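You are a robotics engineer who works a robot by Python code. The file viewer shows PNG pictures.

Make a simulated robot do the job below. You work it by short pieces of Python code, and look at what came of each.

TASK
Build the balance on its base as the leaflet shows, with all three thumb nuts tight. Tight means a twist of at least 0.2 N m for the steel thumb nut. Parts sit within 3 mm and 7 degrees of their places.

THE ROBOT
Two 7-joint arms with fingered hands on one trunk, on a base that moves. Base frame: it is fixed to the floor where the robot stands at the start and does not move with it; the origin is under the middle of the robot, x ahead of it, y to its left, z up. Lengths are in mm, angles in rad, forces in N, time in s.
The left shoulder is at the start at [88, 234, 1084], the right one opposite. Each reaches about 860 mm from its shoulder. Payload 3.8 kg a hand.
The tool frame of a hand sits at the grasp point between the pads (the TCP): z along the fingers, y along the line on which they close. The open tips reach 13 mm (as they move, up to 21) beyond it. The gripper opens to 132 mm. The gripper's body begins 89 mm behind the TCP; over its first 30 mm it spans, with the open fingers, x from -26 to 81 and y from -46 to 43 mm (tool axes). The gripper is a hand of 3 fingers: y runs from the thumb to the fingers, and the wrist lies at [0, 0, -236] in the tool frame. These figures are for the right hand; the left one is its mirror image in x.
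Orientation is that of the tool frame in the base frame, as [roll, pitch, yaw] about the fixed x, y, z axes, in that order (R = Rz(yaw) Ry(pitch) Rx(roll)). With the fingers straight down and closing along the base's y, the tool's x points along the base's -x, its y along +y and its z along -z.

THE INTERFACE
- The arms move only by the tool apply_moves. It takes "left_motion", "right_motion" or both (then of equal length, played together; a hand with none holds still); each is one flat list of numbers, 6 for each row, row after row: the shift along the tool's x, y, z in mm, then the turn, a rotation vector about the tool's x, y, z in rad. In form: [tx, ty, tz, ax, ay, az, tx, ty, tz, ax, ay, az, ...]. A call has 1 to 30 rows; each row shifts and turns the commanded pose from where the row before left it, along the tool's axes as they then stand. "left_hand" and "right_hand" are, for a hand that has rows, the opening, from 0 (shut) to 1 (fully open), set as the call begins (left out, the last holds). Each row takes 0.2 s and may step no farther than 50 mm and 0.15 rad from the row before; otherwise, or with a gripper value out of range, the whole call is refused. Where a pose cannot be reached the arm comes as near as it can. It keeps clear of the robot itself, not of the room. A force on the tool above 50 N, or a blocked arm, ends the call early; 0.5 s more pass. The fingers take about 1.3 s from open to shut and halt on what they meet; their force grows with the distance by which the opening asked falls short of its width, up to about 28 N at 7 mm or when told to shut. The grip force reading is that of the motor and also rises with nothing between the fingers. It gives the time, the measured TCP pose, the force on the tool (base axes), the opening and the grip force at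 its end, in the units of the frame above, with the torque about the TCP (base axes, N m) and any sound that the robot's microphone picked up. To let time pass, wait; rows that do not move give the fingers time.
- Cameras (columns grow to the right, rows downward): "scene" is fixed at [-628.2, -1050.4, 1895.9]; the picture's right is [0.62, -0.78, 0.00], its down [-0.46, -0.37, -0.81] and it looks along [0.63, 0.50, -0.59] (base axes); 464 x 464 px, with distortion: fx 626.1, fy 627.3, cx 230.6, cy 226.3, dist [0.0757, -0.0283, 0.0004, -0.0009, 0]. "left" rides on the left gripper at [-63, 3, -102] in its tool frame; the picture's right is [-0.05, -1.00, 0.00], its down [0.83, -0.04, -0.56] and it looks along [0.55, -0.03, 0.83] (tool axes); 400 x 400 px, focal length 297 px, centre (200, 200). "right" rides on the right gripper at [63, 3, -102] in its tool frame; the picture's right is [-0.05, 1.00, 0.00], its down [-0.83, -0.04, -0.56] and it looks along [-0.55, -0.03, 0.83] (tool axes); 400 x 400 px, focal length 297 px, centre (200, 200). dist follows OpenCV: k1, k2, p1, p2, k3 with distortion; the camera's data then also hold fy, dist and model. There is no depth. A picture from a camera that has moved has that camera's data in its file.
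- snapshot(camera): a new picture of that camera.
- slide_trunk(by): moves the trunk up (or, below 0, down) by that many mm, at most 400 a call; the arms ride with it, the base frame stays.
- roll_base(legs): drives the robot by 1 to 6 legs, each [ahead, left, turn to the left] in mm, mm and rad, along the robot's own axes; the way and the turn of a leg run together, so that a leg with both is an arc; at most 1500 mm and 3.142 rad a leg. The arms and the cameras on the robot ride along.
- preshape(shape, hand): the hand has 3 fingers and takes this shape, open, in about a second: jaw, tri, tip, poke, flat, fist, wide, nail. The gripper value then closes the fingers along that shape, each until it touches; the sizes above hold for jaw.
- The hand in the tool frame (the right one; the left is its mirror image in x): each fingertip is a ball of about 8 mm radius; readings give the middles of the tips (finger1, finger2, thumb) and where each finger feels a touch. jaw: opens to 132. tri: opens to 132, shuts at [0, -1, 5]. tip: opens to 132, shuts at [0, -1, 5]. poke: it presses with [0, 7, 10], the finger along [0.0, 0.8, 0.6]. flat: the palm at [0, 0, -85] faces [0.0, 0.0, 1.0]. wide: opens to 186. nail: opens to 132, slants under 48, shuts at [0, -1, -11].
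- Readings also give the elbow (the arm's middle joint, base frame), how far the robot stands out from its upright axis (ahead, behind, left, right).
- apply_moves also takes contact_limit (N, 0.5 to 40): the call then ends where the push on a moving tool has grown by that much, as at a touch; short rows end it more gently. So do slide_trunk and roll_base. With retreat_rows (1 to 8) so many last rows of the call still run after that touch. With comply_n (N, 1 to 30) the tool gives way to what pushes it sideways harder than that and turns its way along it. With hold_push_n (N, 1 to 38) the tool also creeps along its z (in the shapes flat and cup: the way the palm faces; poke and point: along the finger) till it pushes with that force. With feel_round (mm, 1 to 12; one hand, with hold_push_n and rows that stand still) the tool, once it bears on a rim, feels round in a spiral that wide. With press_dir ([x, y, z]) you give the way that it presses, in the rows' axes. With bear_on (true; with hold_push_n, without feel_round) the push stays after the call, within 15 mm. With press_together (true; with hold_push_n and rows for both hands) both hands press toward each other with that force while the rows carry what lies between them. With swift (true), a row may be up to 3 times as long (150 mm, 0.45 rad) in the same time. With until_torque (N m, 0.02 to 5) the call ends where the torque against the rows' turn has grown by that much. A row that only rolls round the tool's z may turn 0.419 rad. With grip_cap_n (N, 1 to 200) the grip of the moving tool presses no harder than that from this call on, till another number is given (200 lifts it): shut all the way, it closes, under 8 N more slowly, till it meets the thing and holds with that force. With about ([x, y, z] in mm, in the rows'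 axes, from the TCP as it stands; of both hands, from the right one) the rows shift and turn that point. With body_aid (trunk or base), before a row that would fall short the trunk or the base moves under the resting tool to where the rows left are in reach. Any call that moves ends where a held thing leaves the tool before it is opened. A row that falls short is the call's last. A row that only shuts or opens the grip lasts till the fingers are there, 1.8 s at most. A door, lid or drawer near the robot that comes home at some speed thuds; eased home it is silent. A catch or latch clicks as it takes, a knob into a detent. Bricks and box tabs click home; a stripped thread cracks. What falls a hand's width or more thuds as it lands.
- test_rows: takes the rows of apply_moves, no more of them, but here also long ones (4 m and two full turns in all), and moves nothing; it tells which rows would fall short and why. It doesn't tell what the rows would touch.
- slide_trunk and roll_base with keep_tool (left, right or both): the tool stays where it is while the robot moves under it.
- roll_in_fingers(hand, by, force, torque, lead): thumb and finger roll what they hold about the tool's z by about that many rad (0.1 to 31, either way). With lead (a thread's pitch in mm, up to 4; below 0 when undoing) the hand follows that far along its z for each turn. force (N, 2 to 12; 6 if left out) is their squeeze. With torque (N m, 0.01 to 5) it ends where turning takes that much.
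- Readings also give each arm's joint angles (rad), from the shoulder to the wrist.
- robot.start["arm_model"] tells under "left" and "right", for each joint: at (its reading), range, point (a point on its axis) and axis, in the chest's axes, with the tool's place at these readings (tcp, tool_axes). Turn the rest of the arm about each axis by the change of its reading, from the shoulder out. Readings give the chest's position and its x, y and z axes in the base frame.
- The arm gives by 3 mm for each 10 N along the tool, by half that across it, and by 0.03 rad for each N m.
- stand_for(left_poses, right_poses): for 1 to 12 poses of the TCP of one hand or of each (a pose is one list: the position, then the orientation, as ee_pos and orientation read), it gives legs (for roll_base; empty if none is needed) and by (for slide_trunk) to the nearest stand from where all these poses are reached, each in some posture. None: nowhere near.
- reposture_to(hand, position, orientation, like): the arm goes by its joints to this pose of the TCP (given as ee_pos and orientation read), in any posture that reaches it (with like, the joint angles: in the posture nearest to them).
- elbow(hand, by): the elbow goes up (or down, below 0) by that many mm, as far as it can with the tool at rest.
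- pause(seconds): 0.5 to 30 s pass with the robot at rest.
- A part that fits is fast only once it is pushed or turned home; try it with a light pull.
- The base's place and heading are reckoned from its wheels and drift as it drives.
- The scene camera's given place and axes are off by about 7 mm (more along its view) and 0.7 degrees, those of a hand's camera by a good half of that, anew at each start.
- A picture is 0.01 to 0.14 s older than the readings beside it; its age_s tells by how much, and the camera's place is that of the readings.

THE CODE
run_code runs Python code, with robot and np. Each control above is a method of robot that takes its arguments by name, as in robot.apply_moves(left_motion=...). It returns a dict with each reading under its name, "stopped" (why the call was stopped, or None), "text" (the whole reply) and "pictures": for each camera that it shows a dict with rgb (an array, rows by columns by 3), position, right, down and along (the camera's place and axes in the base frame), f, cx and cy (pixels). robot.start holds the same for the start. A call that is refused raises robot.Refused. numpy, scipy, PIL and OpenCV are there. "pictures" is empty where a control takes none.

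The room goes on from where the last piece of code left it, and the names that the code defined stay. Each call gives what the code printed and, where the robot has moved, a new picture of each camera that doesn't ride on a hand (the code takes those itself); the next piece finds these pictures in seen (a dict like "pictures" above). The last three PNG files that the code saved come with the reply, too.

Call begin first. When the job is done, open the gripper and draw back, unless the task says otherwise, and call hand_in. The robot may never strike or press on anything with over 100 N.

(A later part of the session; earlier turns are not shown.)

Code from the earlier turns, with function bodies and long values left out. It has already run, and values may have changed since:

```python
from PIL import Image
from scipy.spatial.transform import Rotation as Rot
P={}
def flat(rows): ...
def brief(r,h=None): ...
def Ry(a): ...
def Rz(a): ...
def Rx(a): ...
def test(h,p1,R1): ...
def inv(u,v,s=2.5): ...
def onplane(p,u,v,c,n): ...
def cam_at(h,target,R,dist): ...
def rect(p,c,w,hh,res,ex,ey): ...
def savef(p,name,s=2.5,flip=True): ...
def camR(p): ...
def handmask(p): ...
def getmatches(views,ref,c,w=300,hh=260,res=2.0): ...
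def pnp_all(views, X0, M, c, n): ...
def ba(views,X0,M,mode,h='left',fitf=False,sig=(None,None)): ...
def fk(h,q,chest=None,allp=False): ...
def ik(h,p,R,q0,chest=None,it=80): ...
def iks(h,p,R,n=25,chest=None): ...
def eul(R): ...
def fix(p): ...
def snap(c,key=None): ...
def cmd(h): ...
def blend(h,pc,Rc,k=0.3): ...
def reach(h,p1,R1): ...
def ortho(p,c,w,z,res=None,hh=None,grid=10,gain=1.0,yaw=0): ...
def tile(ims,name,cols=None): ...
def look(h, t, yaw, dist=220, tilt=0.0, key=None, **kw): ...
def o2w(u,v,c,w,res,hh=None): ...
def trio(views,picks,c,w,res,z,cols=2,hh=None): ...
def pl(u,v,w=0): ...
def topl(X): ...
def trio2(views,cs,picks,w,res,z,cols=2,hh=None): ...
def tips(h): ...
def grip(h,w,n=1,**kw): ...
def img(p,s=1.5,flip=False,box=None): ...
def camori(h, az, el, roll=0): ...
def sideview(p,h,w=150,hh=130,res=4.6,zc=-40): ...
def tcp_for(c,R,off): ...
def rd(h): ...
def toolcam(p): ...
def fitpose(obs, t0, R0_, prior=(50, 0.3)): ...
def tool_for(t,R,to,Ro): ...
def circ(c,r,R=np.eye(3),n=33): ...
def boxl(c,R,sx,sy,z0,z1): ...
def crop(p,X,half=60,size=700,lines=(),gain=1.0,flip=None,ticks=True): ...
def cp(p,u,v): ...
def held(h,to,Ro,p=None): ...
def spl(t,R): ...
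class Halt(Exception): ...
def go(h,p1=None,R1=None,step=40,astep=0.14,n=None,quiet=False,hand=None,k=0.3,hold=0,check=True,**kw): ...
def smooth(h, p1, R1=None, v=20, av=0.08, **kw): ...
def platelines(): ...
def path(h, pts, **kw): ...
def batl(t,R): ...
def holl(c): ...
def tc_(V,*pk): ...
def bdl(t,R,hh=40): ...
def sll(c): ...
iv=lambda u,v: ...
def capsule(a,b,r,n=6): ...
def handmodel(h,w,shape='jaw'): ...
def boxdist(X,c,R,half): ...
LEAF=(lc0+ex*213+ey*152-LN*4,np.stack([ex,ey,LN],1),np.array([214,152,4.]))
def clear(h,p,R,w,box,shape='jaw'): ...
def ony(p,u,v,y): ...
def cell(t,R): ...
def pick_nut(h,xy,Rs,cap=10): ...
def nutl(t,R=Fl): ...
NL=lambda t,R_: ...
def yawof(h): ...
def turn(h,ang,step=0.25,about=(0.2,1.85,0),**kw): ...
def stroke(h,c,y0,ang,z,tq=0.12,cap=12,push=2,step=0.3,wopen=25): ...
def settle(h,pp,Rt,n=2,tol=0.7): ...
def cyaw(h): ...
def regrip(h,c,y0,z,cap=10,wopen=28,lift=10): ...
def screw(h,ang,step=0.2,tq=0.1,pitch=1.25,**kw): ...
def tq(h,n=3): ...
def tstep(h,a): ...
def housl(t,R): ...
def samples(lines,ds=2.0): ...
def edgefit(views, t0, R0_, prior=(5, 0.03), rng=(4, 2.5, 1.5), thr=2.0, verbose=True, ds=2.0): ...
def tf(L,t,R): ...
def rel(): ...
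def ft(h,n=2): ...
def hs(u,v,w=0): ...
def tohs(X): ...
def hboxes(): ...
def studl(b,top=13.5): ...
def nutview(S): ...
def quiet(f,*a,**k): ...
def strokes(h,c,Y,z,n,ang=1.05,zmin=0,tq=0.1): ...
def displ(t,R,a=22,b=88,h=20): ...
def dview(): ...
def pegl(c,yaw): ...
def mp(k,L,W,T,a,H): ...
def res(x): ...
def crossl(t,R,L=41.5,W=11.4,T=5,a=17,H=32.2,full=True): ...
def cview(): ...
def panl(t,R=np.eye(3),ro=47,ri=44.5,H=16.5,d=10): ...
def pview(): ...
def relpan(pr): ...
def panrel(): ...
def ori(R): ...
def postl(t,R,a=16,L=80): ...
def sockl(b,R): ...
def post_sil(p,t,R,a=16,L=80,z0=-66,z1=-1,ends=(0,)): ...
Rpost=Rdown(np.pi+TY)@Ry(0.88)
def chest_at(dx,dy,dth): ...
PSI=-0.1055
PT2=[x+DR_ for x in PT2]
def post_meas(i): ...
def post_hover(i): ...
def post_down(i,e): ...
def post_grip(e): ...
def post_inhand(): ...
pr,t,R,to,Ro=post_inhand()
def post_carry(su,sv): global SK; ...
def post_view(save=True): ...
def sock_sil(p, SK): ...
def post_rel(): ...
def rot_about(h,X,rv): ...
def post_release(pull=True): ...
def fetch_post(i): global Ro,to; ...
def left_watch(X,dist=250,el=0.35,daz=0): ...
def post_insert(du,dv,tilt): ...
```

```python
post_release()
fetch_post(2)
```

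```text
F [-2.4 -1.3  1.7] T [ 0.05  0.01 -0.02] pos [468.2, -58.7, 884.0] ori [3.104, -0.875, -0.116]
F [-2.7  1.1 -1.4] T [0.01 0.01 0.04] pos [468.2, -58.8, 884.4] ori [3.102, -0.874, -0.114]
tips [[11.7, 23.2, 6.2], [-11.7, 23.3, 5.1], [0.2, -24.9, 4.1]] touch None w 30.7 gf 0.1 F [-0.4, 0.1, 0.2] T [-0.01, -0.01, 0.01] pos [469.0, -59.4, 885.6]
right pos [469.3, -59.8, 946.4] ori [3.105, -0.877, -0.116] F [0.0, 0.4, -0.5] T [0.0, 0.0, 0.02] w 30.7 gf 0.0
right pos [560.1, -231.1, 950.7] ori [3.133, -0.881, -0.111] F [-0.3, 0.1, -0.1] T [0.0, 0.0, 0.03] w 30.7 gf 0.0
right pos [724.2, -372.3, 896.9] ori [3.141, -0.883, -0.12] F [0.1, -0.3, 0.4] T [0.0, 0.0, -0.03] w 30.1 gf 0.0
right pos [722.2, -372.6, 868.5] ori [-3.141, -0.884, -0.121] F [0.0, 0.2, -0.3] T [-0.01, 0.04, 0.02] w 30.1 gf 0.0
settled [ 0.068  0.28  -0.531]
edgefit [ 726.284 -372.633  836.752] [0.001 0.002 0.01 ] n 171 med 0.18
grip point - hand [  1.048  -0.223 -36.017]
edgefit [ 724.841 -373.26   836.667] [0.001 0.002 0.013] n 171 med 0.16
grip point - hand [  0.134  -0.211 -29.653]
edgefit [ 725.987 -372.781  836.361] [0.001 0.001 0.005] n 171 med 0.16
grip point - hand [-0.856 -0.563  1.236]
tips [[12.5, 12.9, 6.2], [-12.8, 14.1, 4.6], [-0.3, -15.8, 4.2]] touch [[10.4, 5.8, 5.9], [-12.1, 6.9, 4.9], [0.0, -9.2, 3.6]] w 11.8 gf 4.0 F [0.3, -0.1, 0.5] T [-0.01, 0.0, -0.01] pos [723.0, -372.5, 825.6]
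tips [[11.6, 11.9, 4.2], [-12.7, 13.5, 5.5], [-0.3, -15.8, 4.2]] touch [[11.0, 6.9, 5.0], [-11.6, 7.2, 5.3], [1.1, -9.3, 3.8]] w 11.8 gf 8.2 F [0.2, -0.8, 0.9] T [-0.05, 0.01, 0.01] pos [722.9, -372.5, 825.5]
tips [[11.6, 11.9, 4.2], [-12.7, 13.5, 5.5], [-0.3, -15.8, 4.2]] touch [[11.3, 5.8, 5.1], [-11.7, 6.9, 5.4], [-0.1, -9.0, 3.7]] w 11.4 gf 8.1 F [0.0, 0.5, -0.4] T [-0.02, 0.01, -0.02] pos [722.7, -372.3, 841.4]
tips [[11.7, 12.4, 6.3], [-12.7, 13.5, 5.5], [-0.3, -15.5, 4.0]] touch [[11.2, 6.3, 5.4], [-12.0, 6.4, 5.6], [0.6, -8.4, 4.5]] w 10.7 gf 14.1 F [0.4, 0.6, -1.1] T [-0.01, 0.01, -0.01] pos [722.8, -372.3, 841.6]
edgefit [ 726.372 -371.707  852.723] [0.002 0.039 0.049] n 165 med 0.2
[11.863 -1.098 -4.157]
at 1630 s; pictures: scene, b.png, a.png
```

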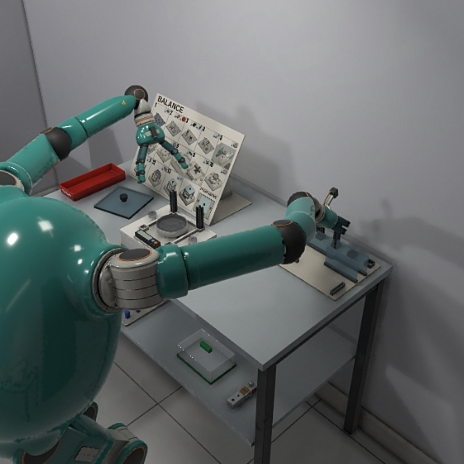

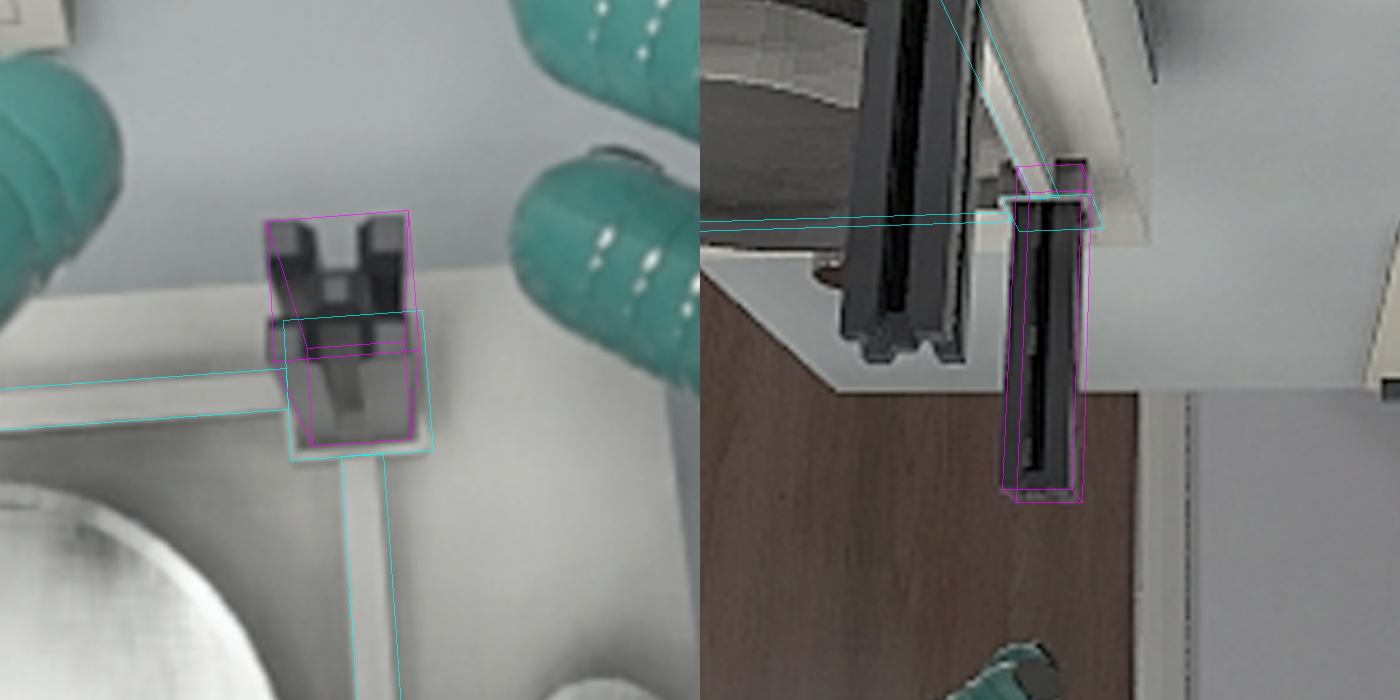

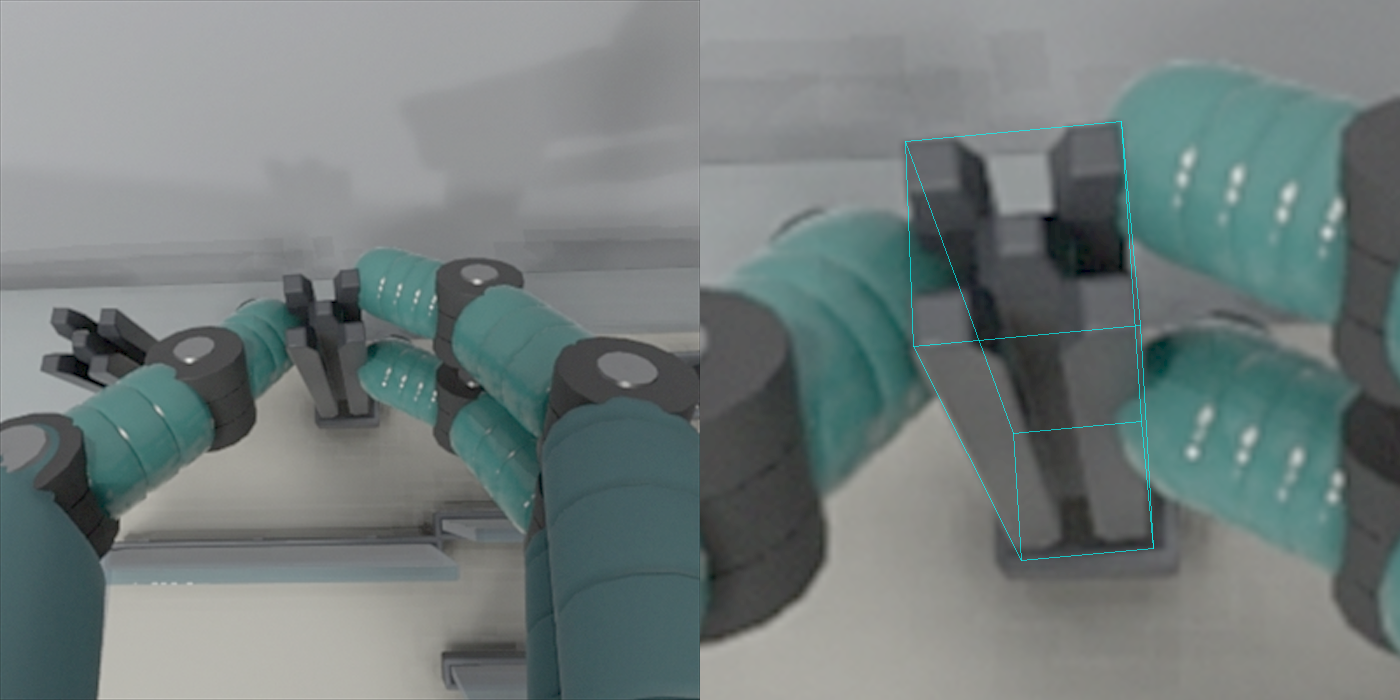

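```python
def post_carry(su,sv):
    global SK,to,Ro
    SK=hs(15+58*su,58*sv,0)
    p=cmd('right')[0]; smooth('right',[p[0],p[1],935],v=15)
    smooth('right',[480,-260,985],v=25)
    pr,t,R,to,Ro=post_inhand(); print(to); crop(pr,t-[0,0,30],70,gain=2,lines=[postl(t,R)]).save('c.png')
    pt,Rt=tool_for(SK+[0,0,80+100],Rz(PSI),to,Ro)
    smooth('right',pt,Rt,v=25)
    pt,Rt=tool_for(SK+[0,0,80+9.5+8],Rz(PSI),to,Ro)
    smooth('right',pt,Rt,v=12)
smooth('left',[430,215,920],camori('left',-np.pi/2+PSI,0.35),v=25)
post_carry(-1,1)
left_watch(SK+[0,0,30],dist=260)
pr,pL=post_view(); Image.open('a.png').save('b.png')
fl,fr=post_rel()
```

```text
left pos [430.7, 214.1, 919.9] ori [-3.134, -0.629, -1.681] F [-0.4, 0.0, 0.1] T [-0.03, -0.06, -0.03] w 131.2 gf 0.1
right pos [721.7, -373.5, 934.2] ori [-3.141, -0.883, -0.112] F [-1.0, 0.2, 0.3] T [0.01, -0.02, 0.0] w 10.1 gf 13.9
right pos [481.2, -258.7, 985.4] ori [-3.141, -0.883, -0.112] F [-0.8, 1.2, 0.3] T [0.01, 0.04, -0.03] w 10.3 gf 14.0
edgefit [ 485.083 -258.926  997.192] [0.01 0.02 0.07] n 208 med 0.08
[11.776 -1.315 -3.861]
right pos [364.8, 67.5, 985.2] ori [3.135, -0.898, -0.168] F [0.0, 0.5, -0.6] T [0.01, -0.05, -0.01] w 10.3 gf 14.2
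right pos [365.3, 65.6, 902.9] ori [3.138, -0.898, -0.17] F [-0.8, 0.1, 0.2] T [0.0, -0.01, -0.01] w 10.3 gf 13.6
left to [378.35  200.337 890.291] leaflet 177.2 balance 89.7
left pos [376.6, 199.3, 888.9] ori [-3.14, -0.631, -1.676] F [0.6, -0.4, -0.6] T [-0.01, 0.01, 0.0] w 131.2 gf 0.1
foot - socket [ 0.2   -0.831 17.521] [0.004 0.002 0.003]
left: foot-socket u 0.0 h 16.9 tilt -0.002 | right: u -1.7 v -1.1
at 1647 s; pictures: scene, c.png, b.png, a.png
```

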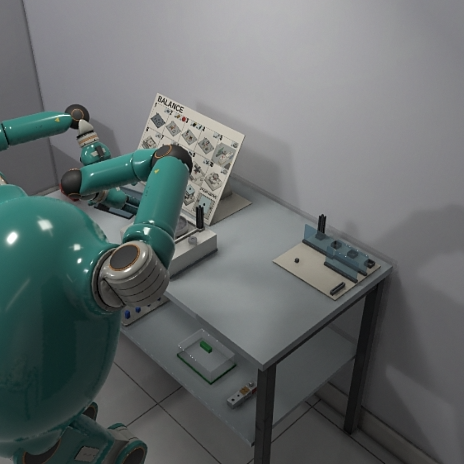

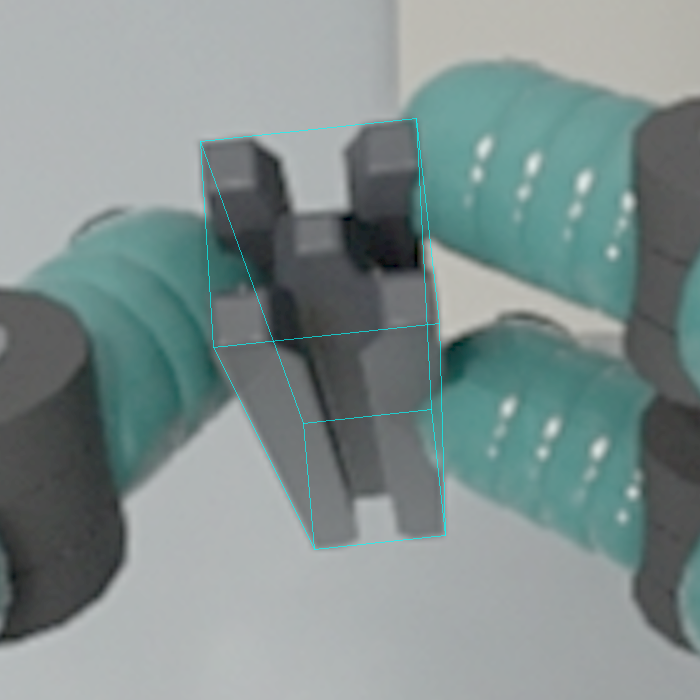

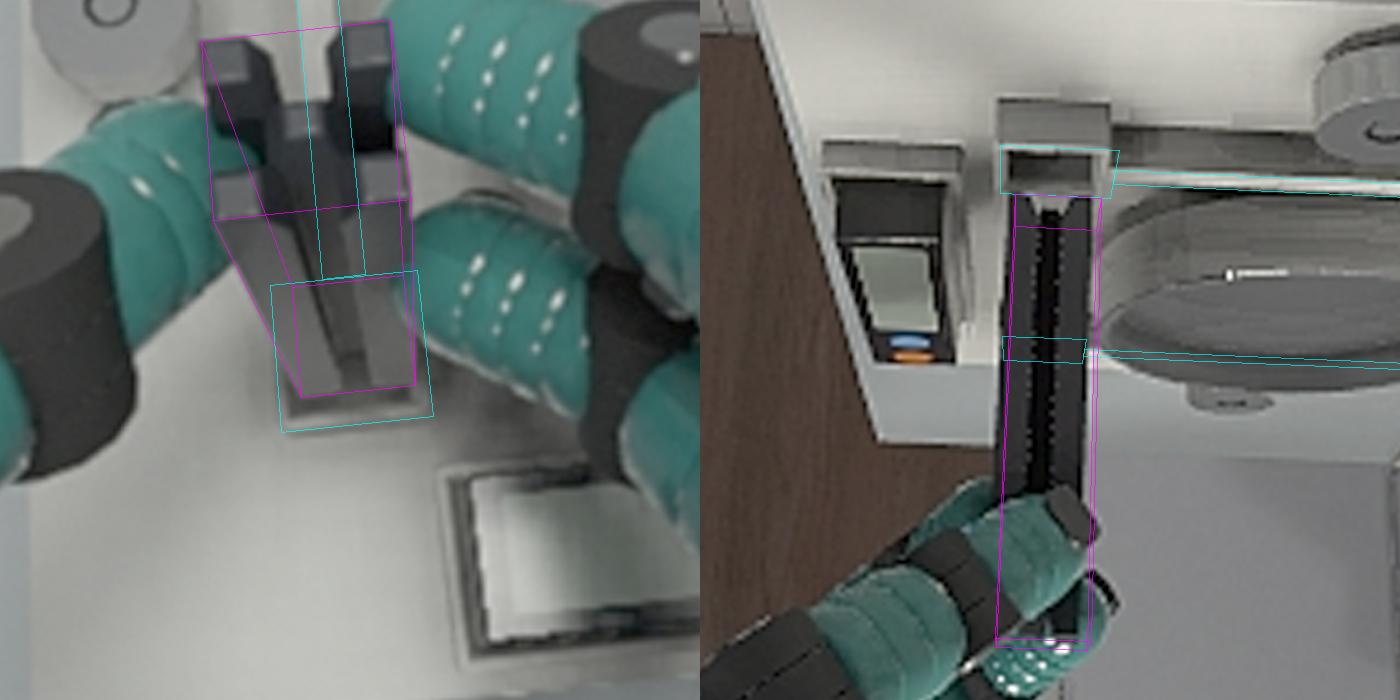

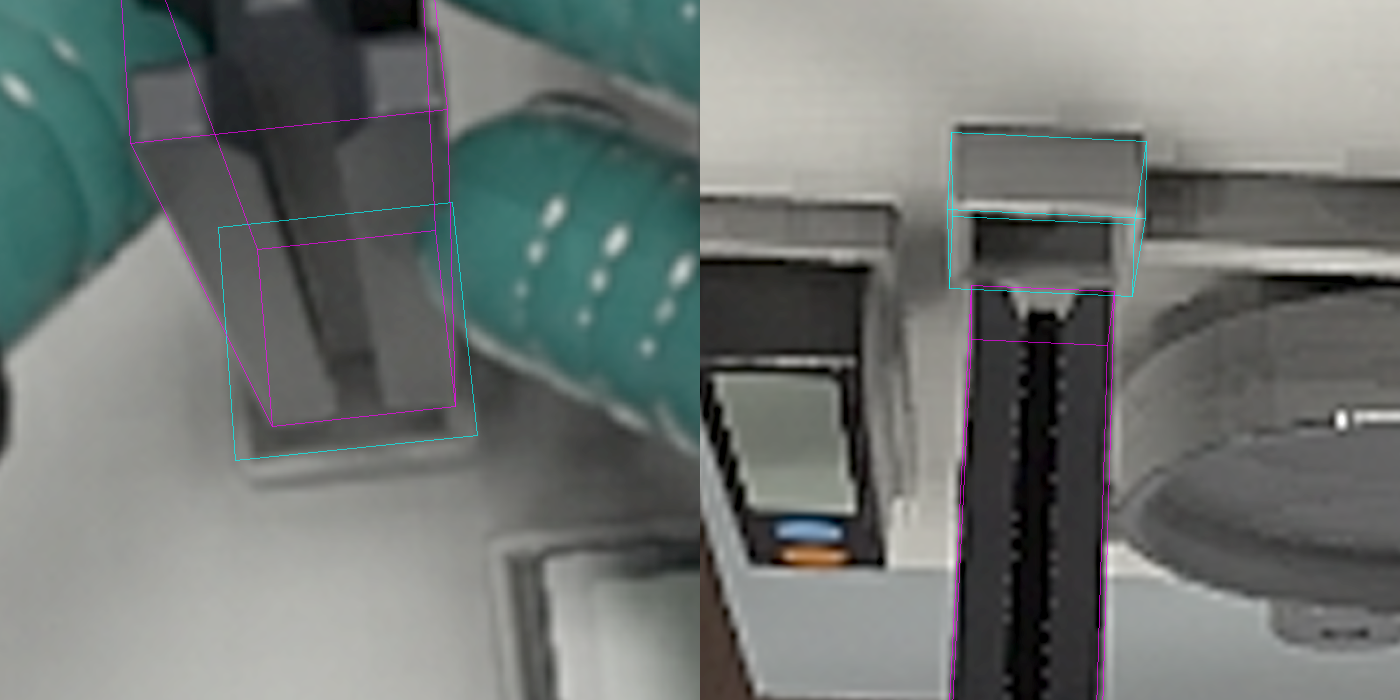

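```python
r=post_insert(0,-0.9,0)
if 'snap' in r['text']: post_release()
```

```text
left: foot-socket u -0.2 h 12.5 tilt -0.005 | right: u -2.0 v -0.6
right pos [363.6, 67.2, 885.0] ori [3.134, -0.899, -0.167] F [-0.2, -0.7, 2.2] T [0.0, -0.03, 0.0] w 10.2 gf 14.0
STOPPED: stopped in row 11 (right hand): the force on the tool changed by as much as was asked; the commanded pose now lies on the row's line, as far along as the tool got
['heard: snap']
tips [[11.7, 12.4, 6.3], [-12.7, 13.5, 5.5], [-0.3, -15.5, 4.0]] touch [[10.9, 6.3, 6.5], [-11.2, 6.8, 4.9], [-0.3, -8.5, 4.3]] w 10.2 gf 14.0 F [-0.2, -0.7, 2.2] T [0.0, -0.03, 0.0] pos [363.6, 67.2, 885.0]
  > heard: snap
  > stopped in row 11 (right hand): the force on the tool changed by as much as was asked; the commanded pose now lies on the row's line, as far along as the tool got
foot - socket [ 0.08  -0.031  0.19 ] [0.002 0.002 0.003]
F [ 1.1 -0.9  1.1] T [-0.04  0.05  0.  ] pos [363.6, 67.2, 885.1] ori [3.134, -0.899, -0.167]
F [-0.4 -1.7 -3.4] T [0.   0.01 0.  ] pos [363.7, 67.3, 885.5] ori [3.133, -0.896, -0.167]
tips [[12.3, 22.9, 4.9], [-12.2, 23.3, 5.6], [-1.1, -24.2, 4.3]] touch None w 29.7 gf 0.1 F [-0.1, 0.7, -0.5] T [0.01, -0.02, -0.01] pos [363.4, 67.6, 885.4]
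right pos [362.2, 69.6, 944.6] ori [3.134, -0.898, -0.168] F [0.2, -0.3, 0.1] T [0.0, 0.01, 0.01] w 29.7 gf 0.0
at 1659 s; pictures: scene, a.png, b.png
```

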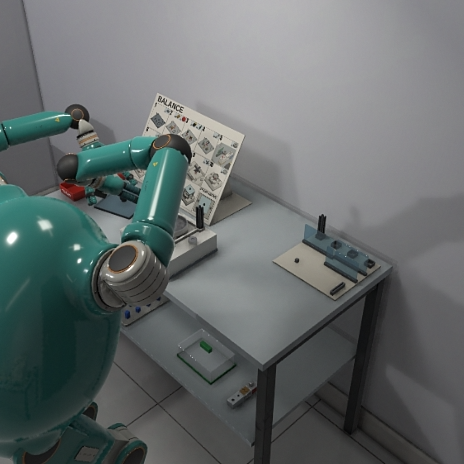

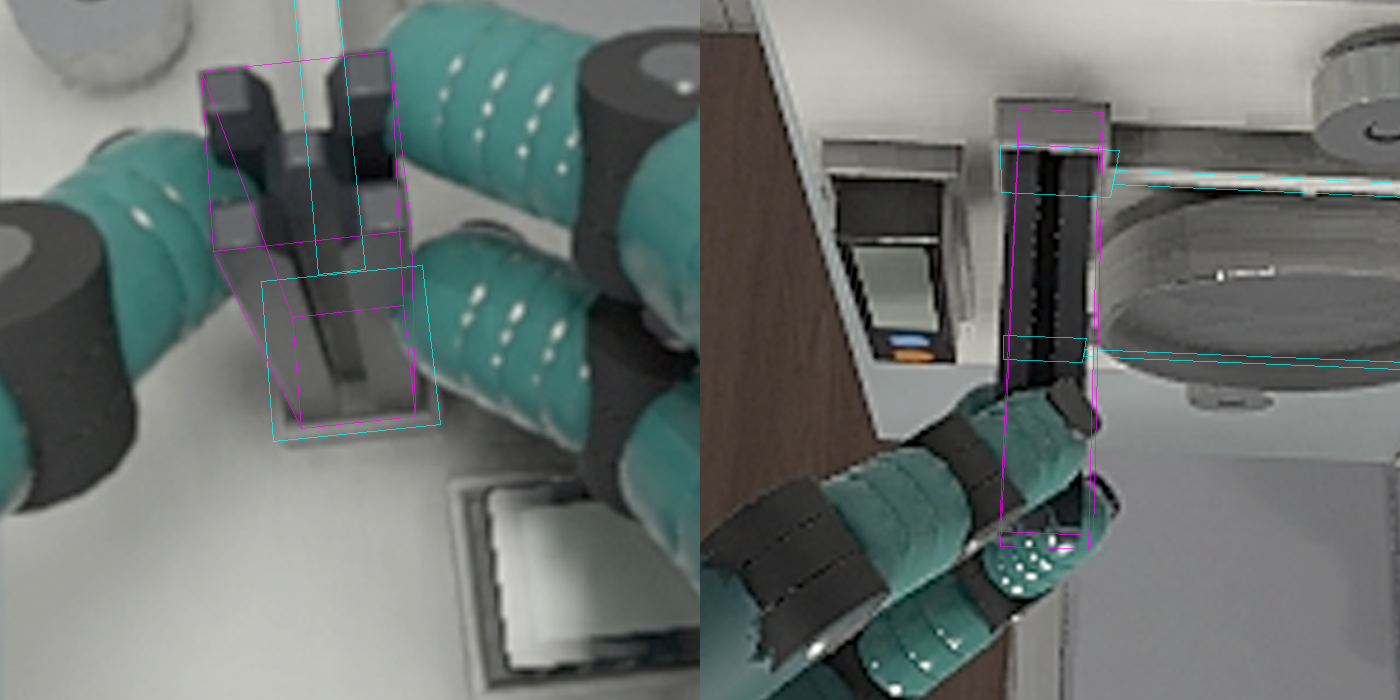

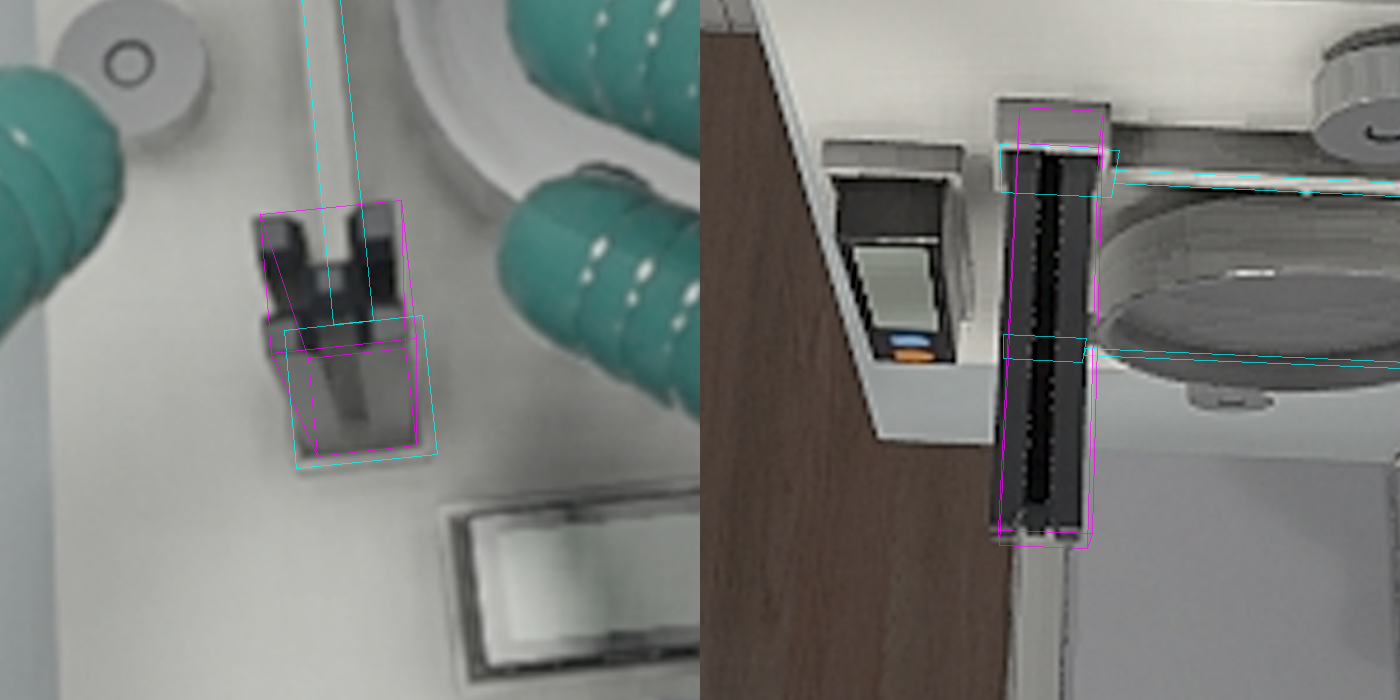

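```python
fetch_post(3)
post_carry(-1,-1)
left_watch(SK+[0,0,30],dist=345,el=0.33,daz=0.2)
pr,pL=post_view(); Image.open('a.png').save('b.png')
fl,fr=post_rel()
```

```text
right pos [559.7, -230.9, 951.3] ori [-3.141, -0.883, -0.125] F [0.5, -0.1, -0.1] T [0.02, 0.01, -0.01] w 29.7 gf 0.0
right pos [727.4, -314.4, 897.5] ori [3.139, -0.882, -0.115] F [-0.2, 0.0, 0.5] T [-0.01, 0.01, 0.01] w 29.4 gf 0.0
right pos [728.9, -314.8, 867.4] ori [3.139, -0.882, -0.117] F [0.7, 0.1, 0.1] T [0.01, 0.04, 0.01] w 29.4 gf 0.0
settled [-0.532 -0.32   0.769]
edgefit [ 733.952 -313.754  836.013] [ 0.001  0.    -0.028] n 152 med 0.2
grip point - hand [  2.125   0.858 -36.393]
edgefit [ 732.866 -313.948  836.453] [ 0.004  0.001 -0.013] n 165 med 0.15
grip point - hand [ -0.78   -0.835 -28.248]
edgefit [ 730.685 -313.913  835.975] [ 0.003 -0.    -0.008] n 126 med 0.27
grip point - hand [-3.622  0.188 -2.025]
Traceback (most recent call last):
  File "code210", line 1, in <module>
    fetch_post(3)
    ~~~~~~~~~~^^^
  File "code204", line 7, in fetch_post
    assert np.abs(e).max()<2.5
           ^^^^^^^^^^^^^^^^^^^
AssertionError
at 1672 s; pictures: scene
```

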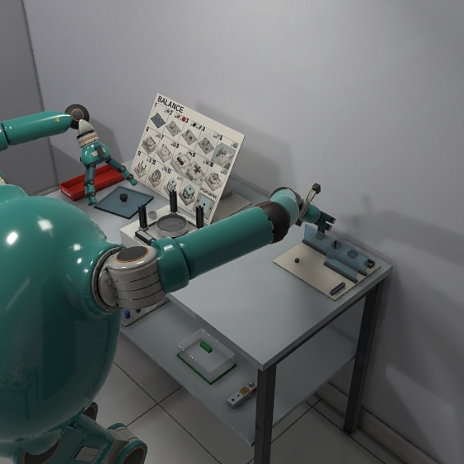

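```python
PT2[3]=np.array([733.2,-313.9,836.3])
pr,t,R,e=post_meas(3)
tile([crop(pr,[200,200],200,gain=1.8),crop(pr,t-[0,0,30],70,gain=2,lines=[postl(t,R)])],'a.png')
```

```text
edgefit [ 733.445 -314.224  836.811] [0.003 0.    0.005] n 142 med 0.2
grip point - hand [-0.862 -0.123 -1.189]
at 1672 s; pictures: a.png
```

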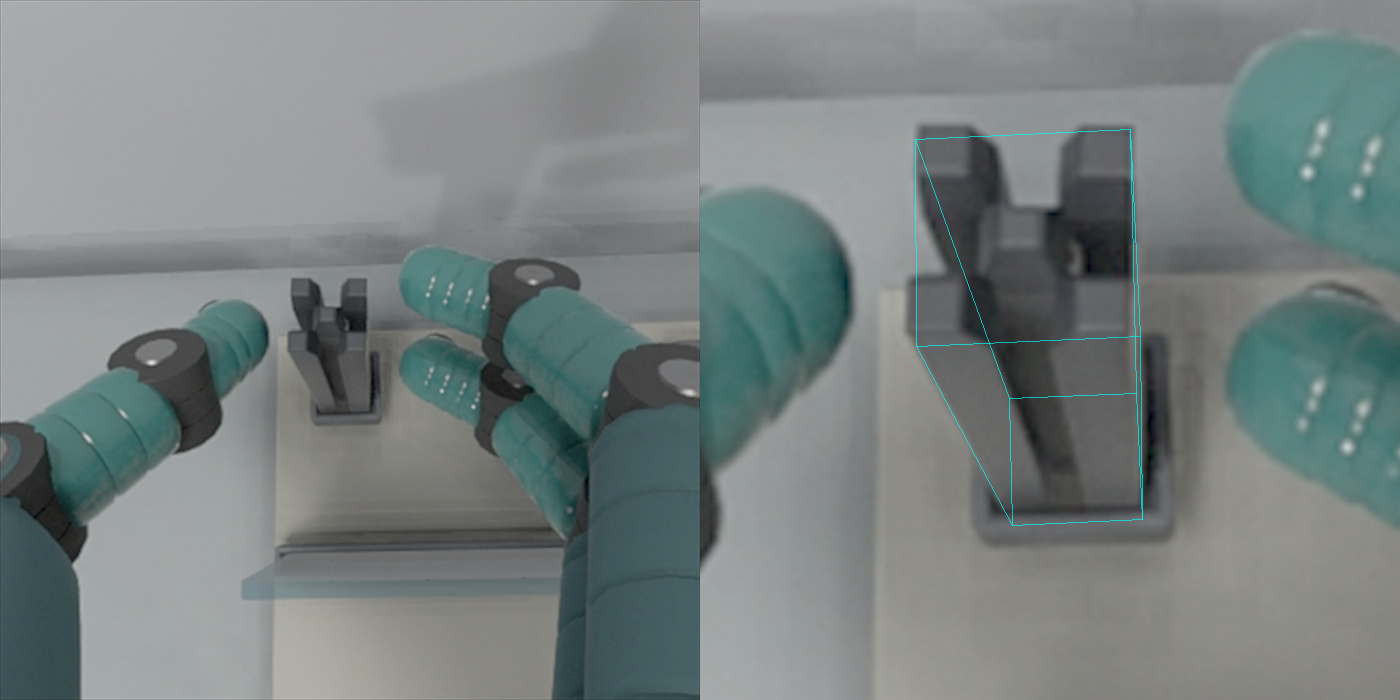

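```python
go('right',cmd('right')[0]+[0,0,-1],k=0,quiet=True)
post_grip(np.array([-0.4,0,0]))
pr,t,R,to,Ro=post_inhand(); print(to)
post_carry(-1,-1)
left_watch(SK+[0,0,30],dist=345,el=0.33,daz=0.2)
pr,pL=post_view(); Image.open('a.png').save('b.png')
fl,fr=post_rel()
```

```text
tips [[12.5, 13.2, 4.3], [-11.9, 14.7, 5.4], [-0.3, -14.8, 3.9]] touch [[10.8, 7.8, 4.4], [-12.4, 8.7, 5.6], [0.5, -7.8, 3.5]] w 12.4 gf 4.0 F [0.2, 0.2, 0.3] T [0.03, -0.01, 0.03] pos [730.1, -314.0, 825.5]
tips [[12.5, 13.2, 4.3], [-11.9, 14.7, 5.4], [-0.7, -14.3, 3.3]] touch [[10.8, 7.9, 4.8], [-11.8, 9.6, 5.7], [-0.6, -5.5, 3.9]] w 11.8 gf 8.2 F [-0.3, 0.5, 0.0] T [0.01, 0.02, 0.0] pos [730.0, -313.9, 825.4]
tips [[12.5, 13.2, 4.3], [-11.9, 14.7, 5.4], [-0.7, -14.3, 3.3]] touch [[11.7, 8.4, 5.3], [-12.4, 9.1, 4.8], [0.3, -6.3, 4.2]] w 11.6 gf 7.7 F [0.0, 0.4, -0.8] T [0.02, -0.02, 0.0] pos [729.2, -313.4, 840.6]
tips [[12.5, 13.2, 4.3], [-12.2, 14.2, 4.8], [-0.7, -14.3, 3.3]] touch [[11.5, 7.6, 4.8], [-11.7, 7.6, 4.5], [-0.5, -8.1, 4.1]] w 11.8 gf 14.1 F [0.3, 0.3, -0.8] T [-0.02, 0.0, 0.01] pos [729.2, -313.5, 840.5]
edgefit [ 732.798 -314.949  852.39 ] [0.01  0.035 0.034] n 191 med 0.2
[11.092  0.249 -4.225]
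right pos [728.9, -313.8, 934.4] ori [3.139, -0.882, -0.117] F [1.0, 0.1, 0.1] T [-0.01, 0.02, 0.01] w 11.6 gf 13.4
right pos [479.1, -259.2, 985.4] ori [3.139, -0.882, -0.117] F [0.3, 0.0, -1.0] T [-0.01, 0.03, 0.02] w 11.5 gf 14.7
edgefit [ 483.266 -260.795  996.227] [0.005 0.018 0.029] n 210 med 0.07
[10.951  0.343 -4.111]
right pos [352.7, -46.4, 985.0] ori [3.133, -0.896, -0.127] F [0.0, 0.3, 0.4] T [0.05, -0.02, -0.02] w 11.5 gf 13.8
right pos [352.8, -46.5, 902.3] ori [3.134, -0.896, -0.128] F [0.4, -0.6, -1.3] T [0.02, -0.02, 0.0] w 11.5 gf 14.2
left to [329.552 164.941 915.136] leaflet 228.9 balance 84.2
left pos [330.0, 162.9, 915.5] ori [3.138, -0.654, -1.476] F [0.1, -0.5, -1.0] T [0.0, -0.03, 0.03] w 131.2 gf 0.1
foot - socket [ 0.171  0.26  17.839] [-0.001  0.002  0.002]
left: foot-socket u -1.8 h 16.9 tilt 0.027 | right: u 1.4 v -0.4
at 1691 s; pictures: scene, c.png, b.png, a.png
```

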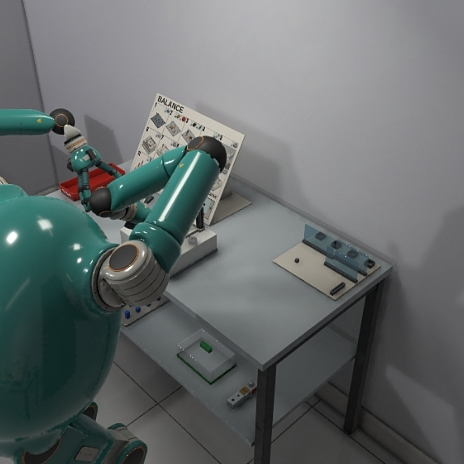

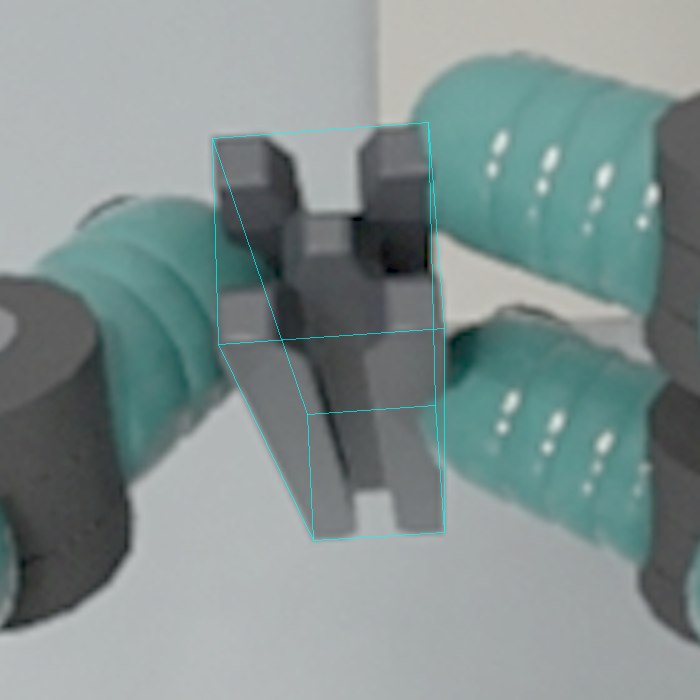

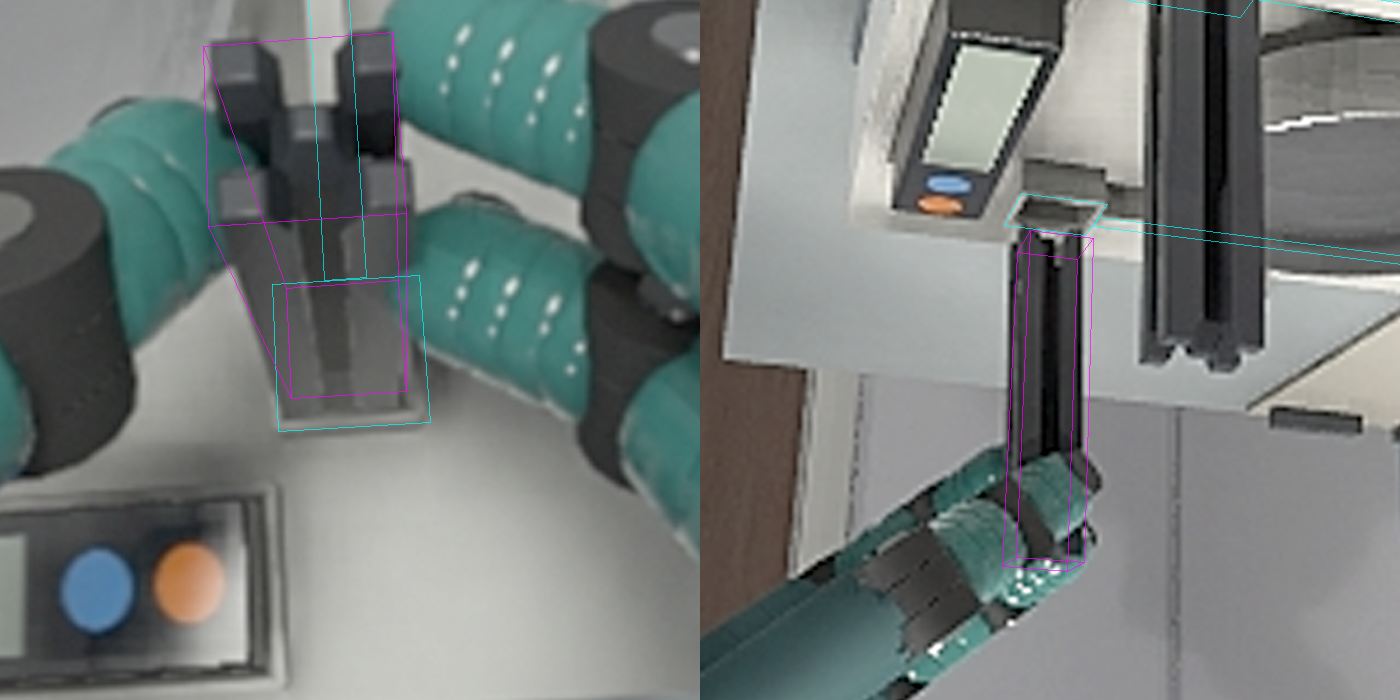

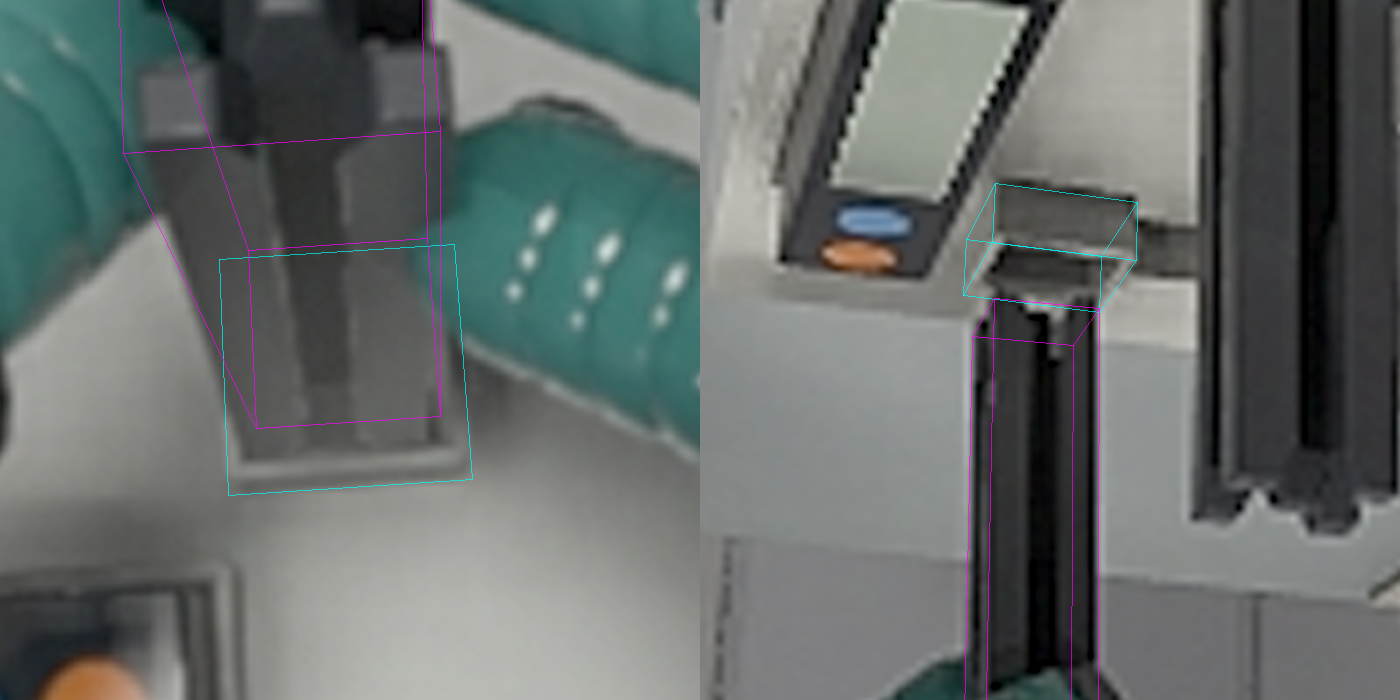

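```python
pr=P['right']; t,R=held('right',to,Ro,pr)
t,R=fitpose([(pr,(-8,8,-80),*cp(pr,249,453)),(pr,(-8,-8,-80),*cp(pr,431,443)),(pr,(-8,8,0),*cp(pr,141,140)),(pr,(-8,-8,0),*cp(pr,449,122))],t,R,prior=(1.0,0.05))
t,R=edgefit([(pr,post_sil(pr,t,R,z0=-70,ends=(0,)))],t,R,prior=(np.array([0.5,0.5,0.5]),np.array([0.01,0.003,0.02])),ds=1,rng=(2,1.5))
t0,R0h=pr['tcpf']; to=R0h.T@(t-t0); Ro=R0h.T@R; print(to,Rot.from_matrix(Rz(-PSI)@R).as_rotvec())
pt,Rt=tool_for(SK+[0,0,80+9.5+7],Rz(PSI),to,Ro)
go('right',pt,Rt,n=4,hold=1,quiet=True)
pr,pL=post_view(); Image.open('a.png').save('b.png')
fl,fr=post_rel()
```

```text
fit [357.31  -48.169 913.259   0.022   0.033  -0.005] res [-0.1  0.   0.1 -0.1 -0.6  0.1  0.5 -0. ]
edgefit [357.529 -48.119 913.487] [ 0.011 -0.     0.026] n 150 med 0.15
[11.094  0.926 -3.045] [0.028 0.038 0.024]
foot - socket [-0.322 -1.191 15.742] [0.001 0.003 0.002]
left: foot-socket u 0.6 h 14.9 tilt -0.009 | right: u 0.2 v -0.1
at 1692 s; pictures: scene, b.png, a.png
```

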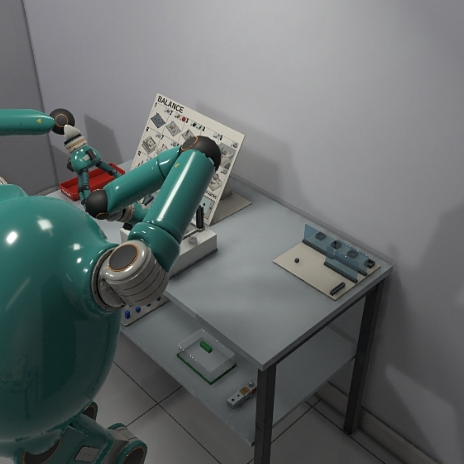

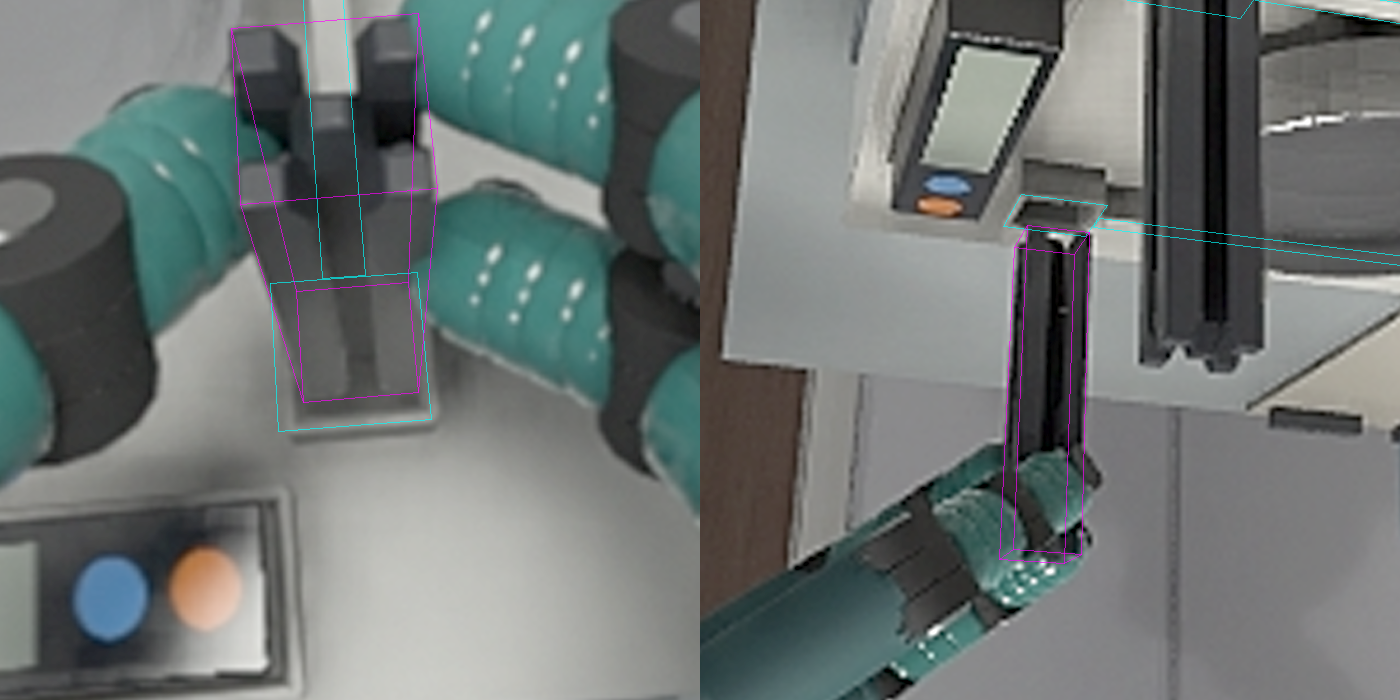

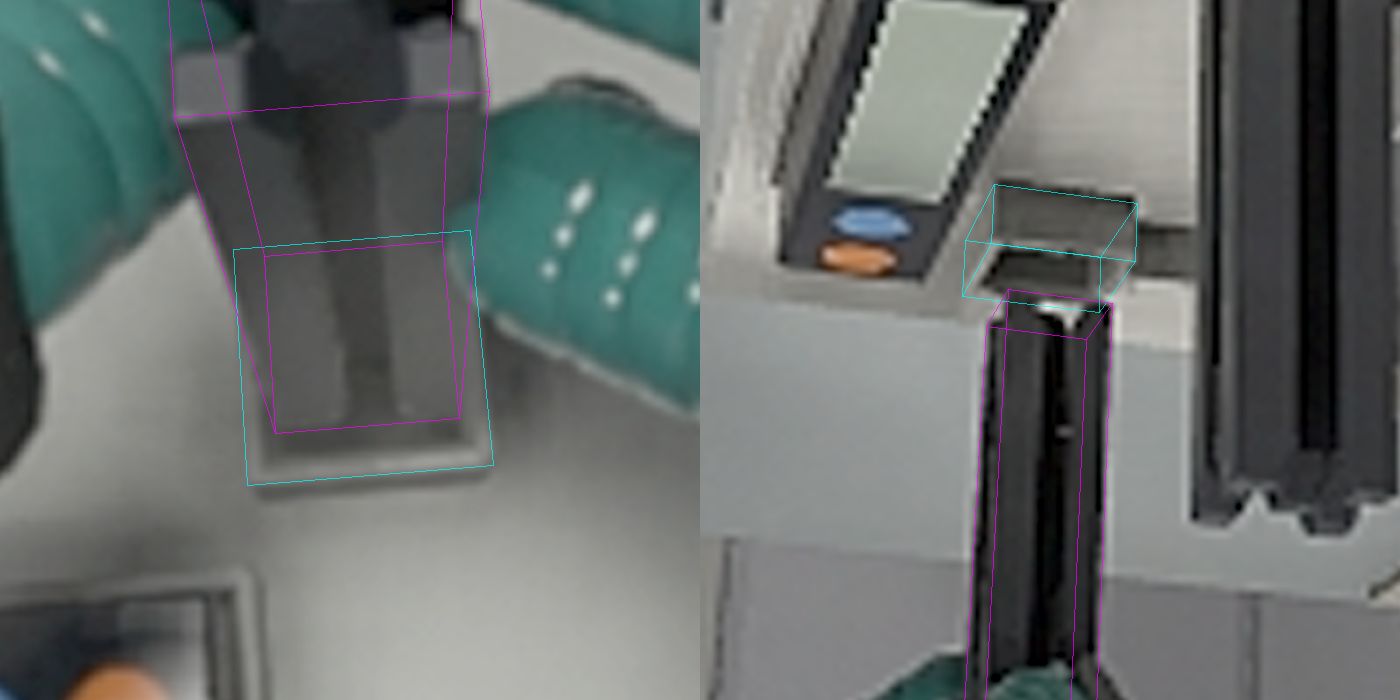

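```python
go('right',cmd('right')[0]+Rz(PSI)@[-0.5,0,-2],k=0,quiet=True,hold=1)
r=go('right',cmd('right')[0]+[0,0,-16],step=1.5,contact_limit=2.5,k=0); rd('right')
post_view()
if 'snap' in r['text']: post_release()
```

```text
right pos [352.3, -48.8, 893.4] ori [3.092, -0.931, -0.118] F [0.5, -0.5, 1.7] T [0.01, -0.01, -0.03] w 10.8 gf 13.9
STOPPED: stopped in row 5 (right hand): the force on the tool changed by as much as was asked; the commanded pose now lies on the row's line, as far along as the tool got
tips [[12.2, 13.7, 6.0], [-12.2, 14.2, 4.8], [-0.1, -13.6, 3.6]] touch [[11.4, 8.7, 5.2], [-12.2, 9.0, 3.6], [-0.6, -8.0, 4.3]] w 10.8 gf 13.9 F [0.5, -0.5, 1.7] T [0.01, -0.01, -0.03] pos [352.3, -48.8, 893.4]
  > stopped in row 5 (right hand): the force on the tool changed by as much as was asked; the commanded pose now lies on the row's line, as far along as the tool got
foot - socket [-0.28  -1.983  9.203] [0.002 0.003 0.001]
at 1694 s; pictures: scene, a.png
```

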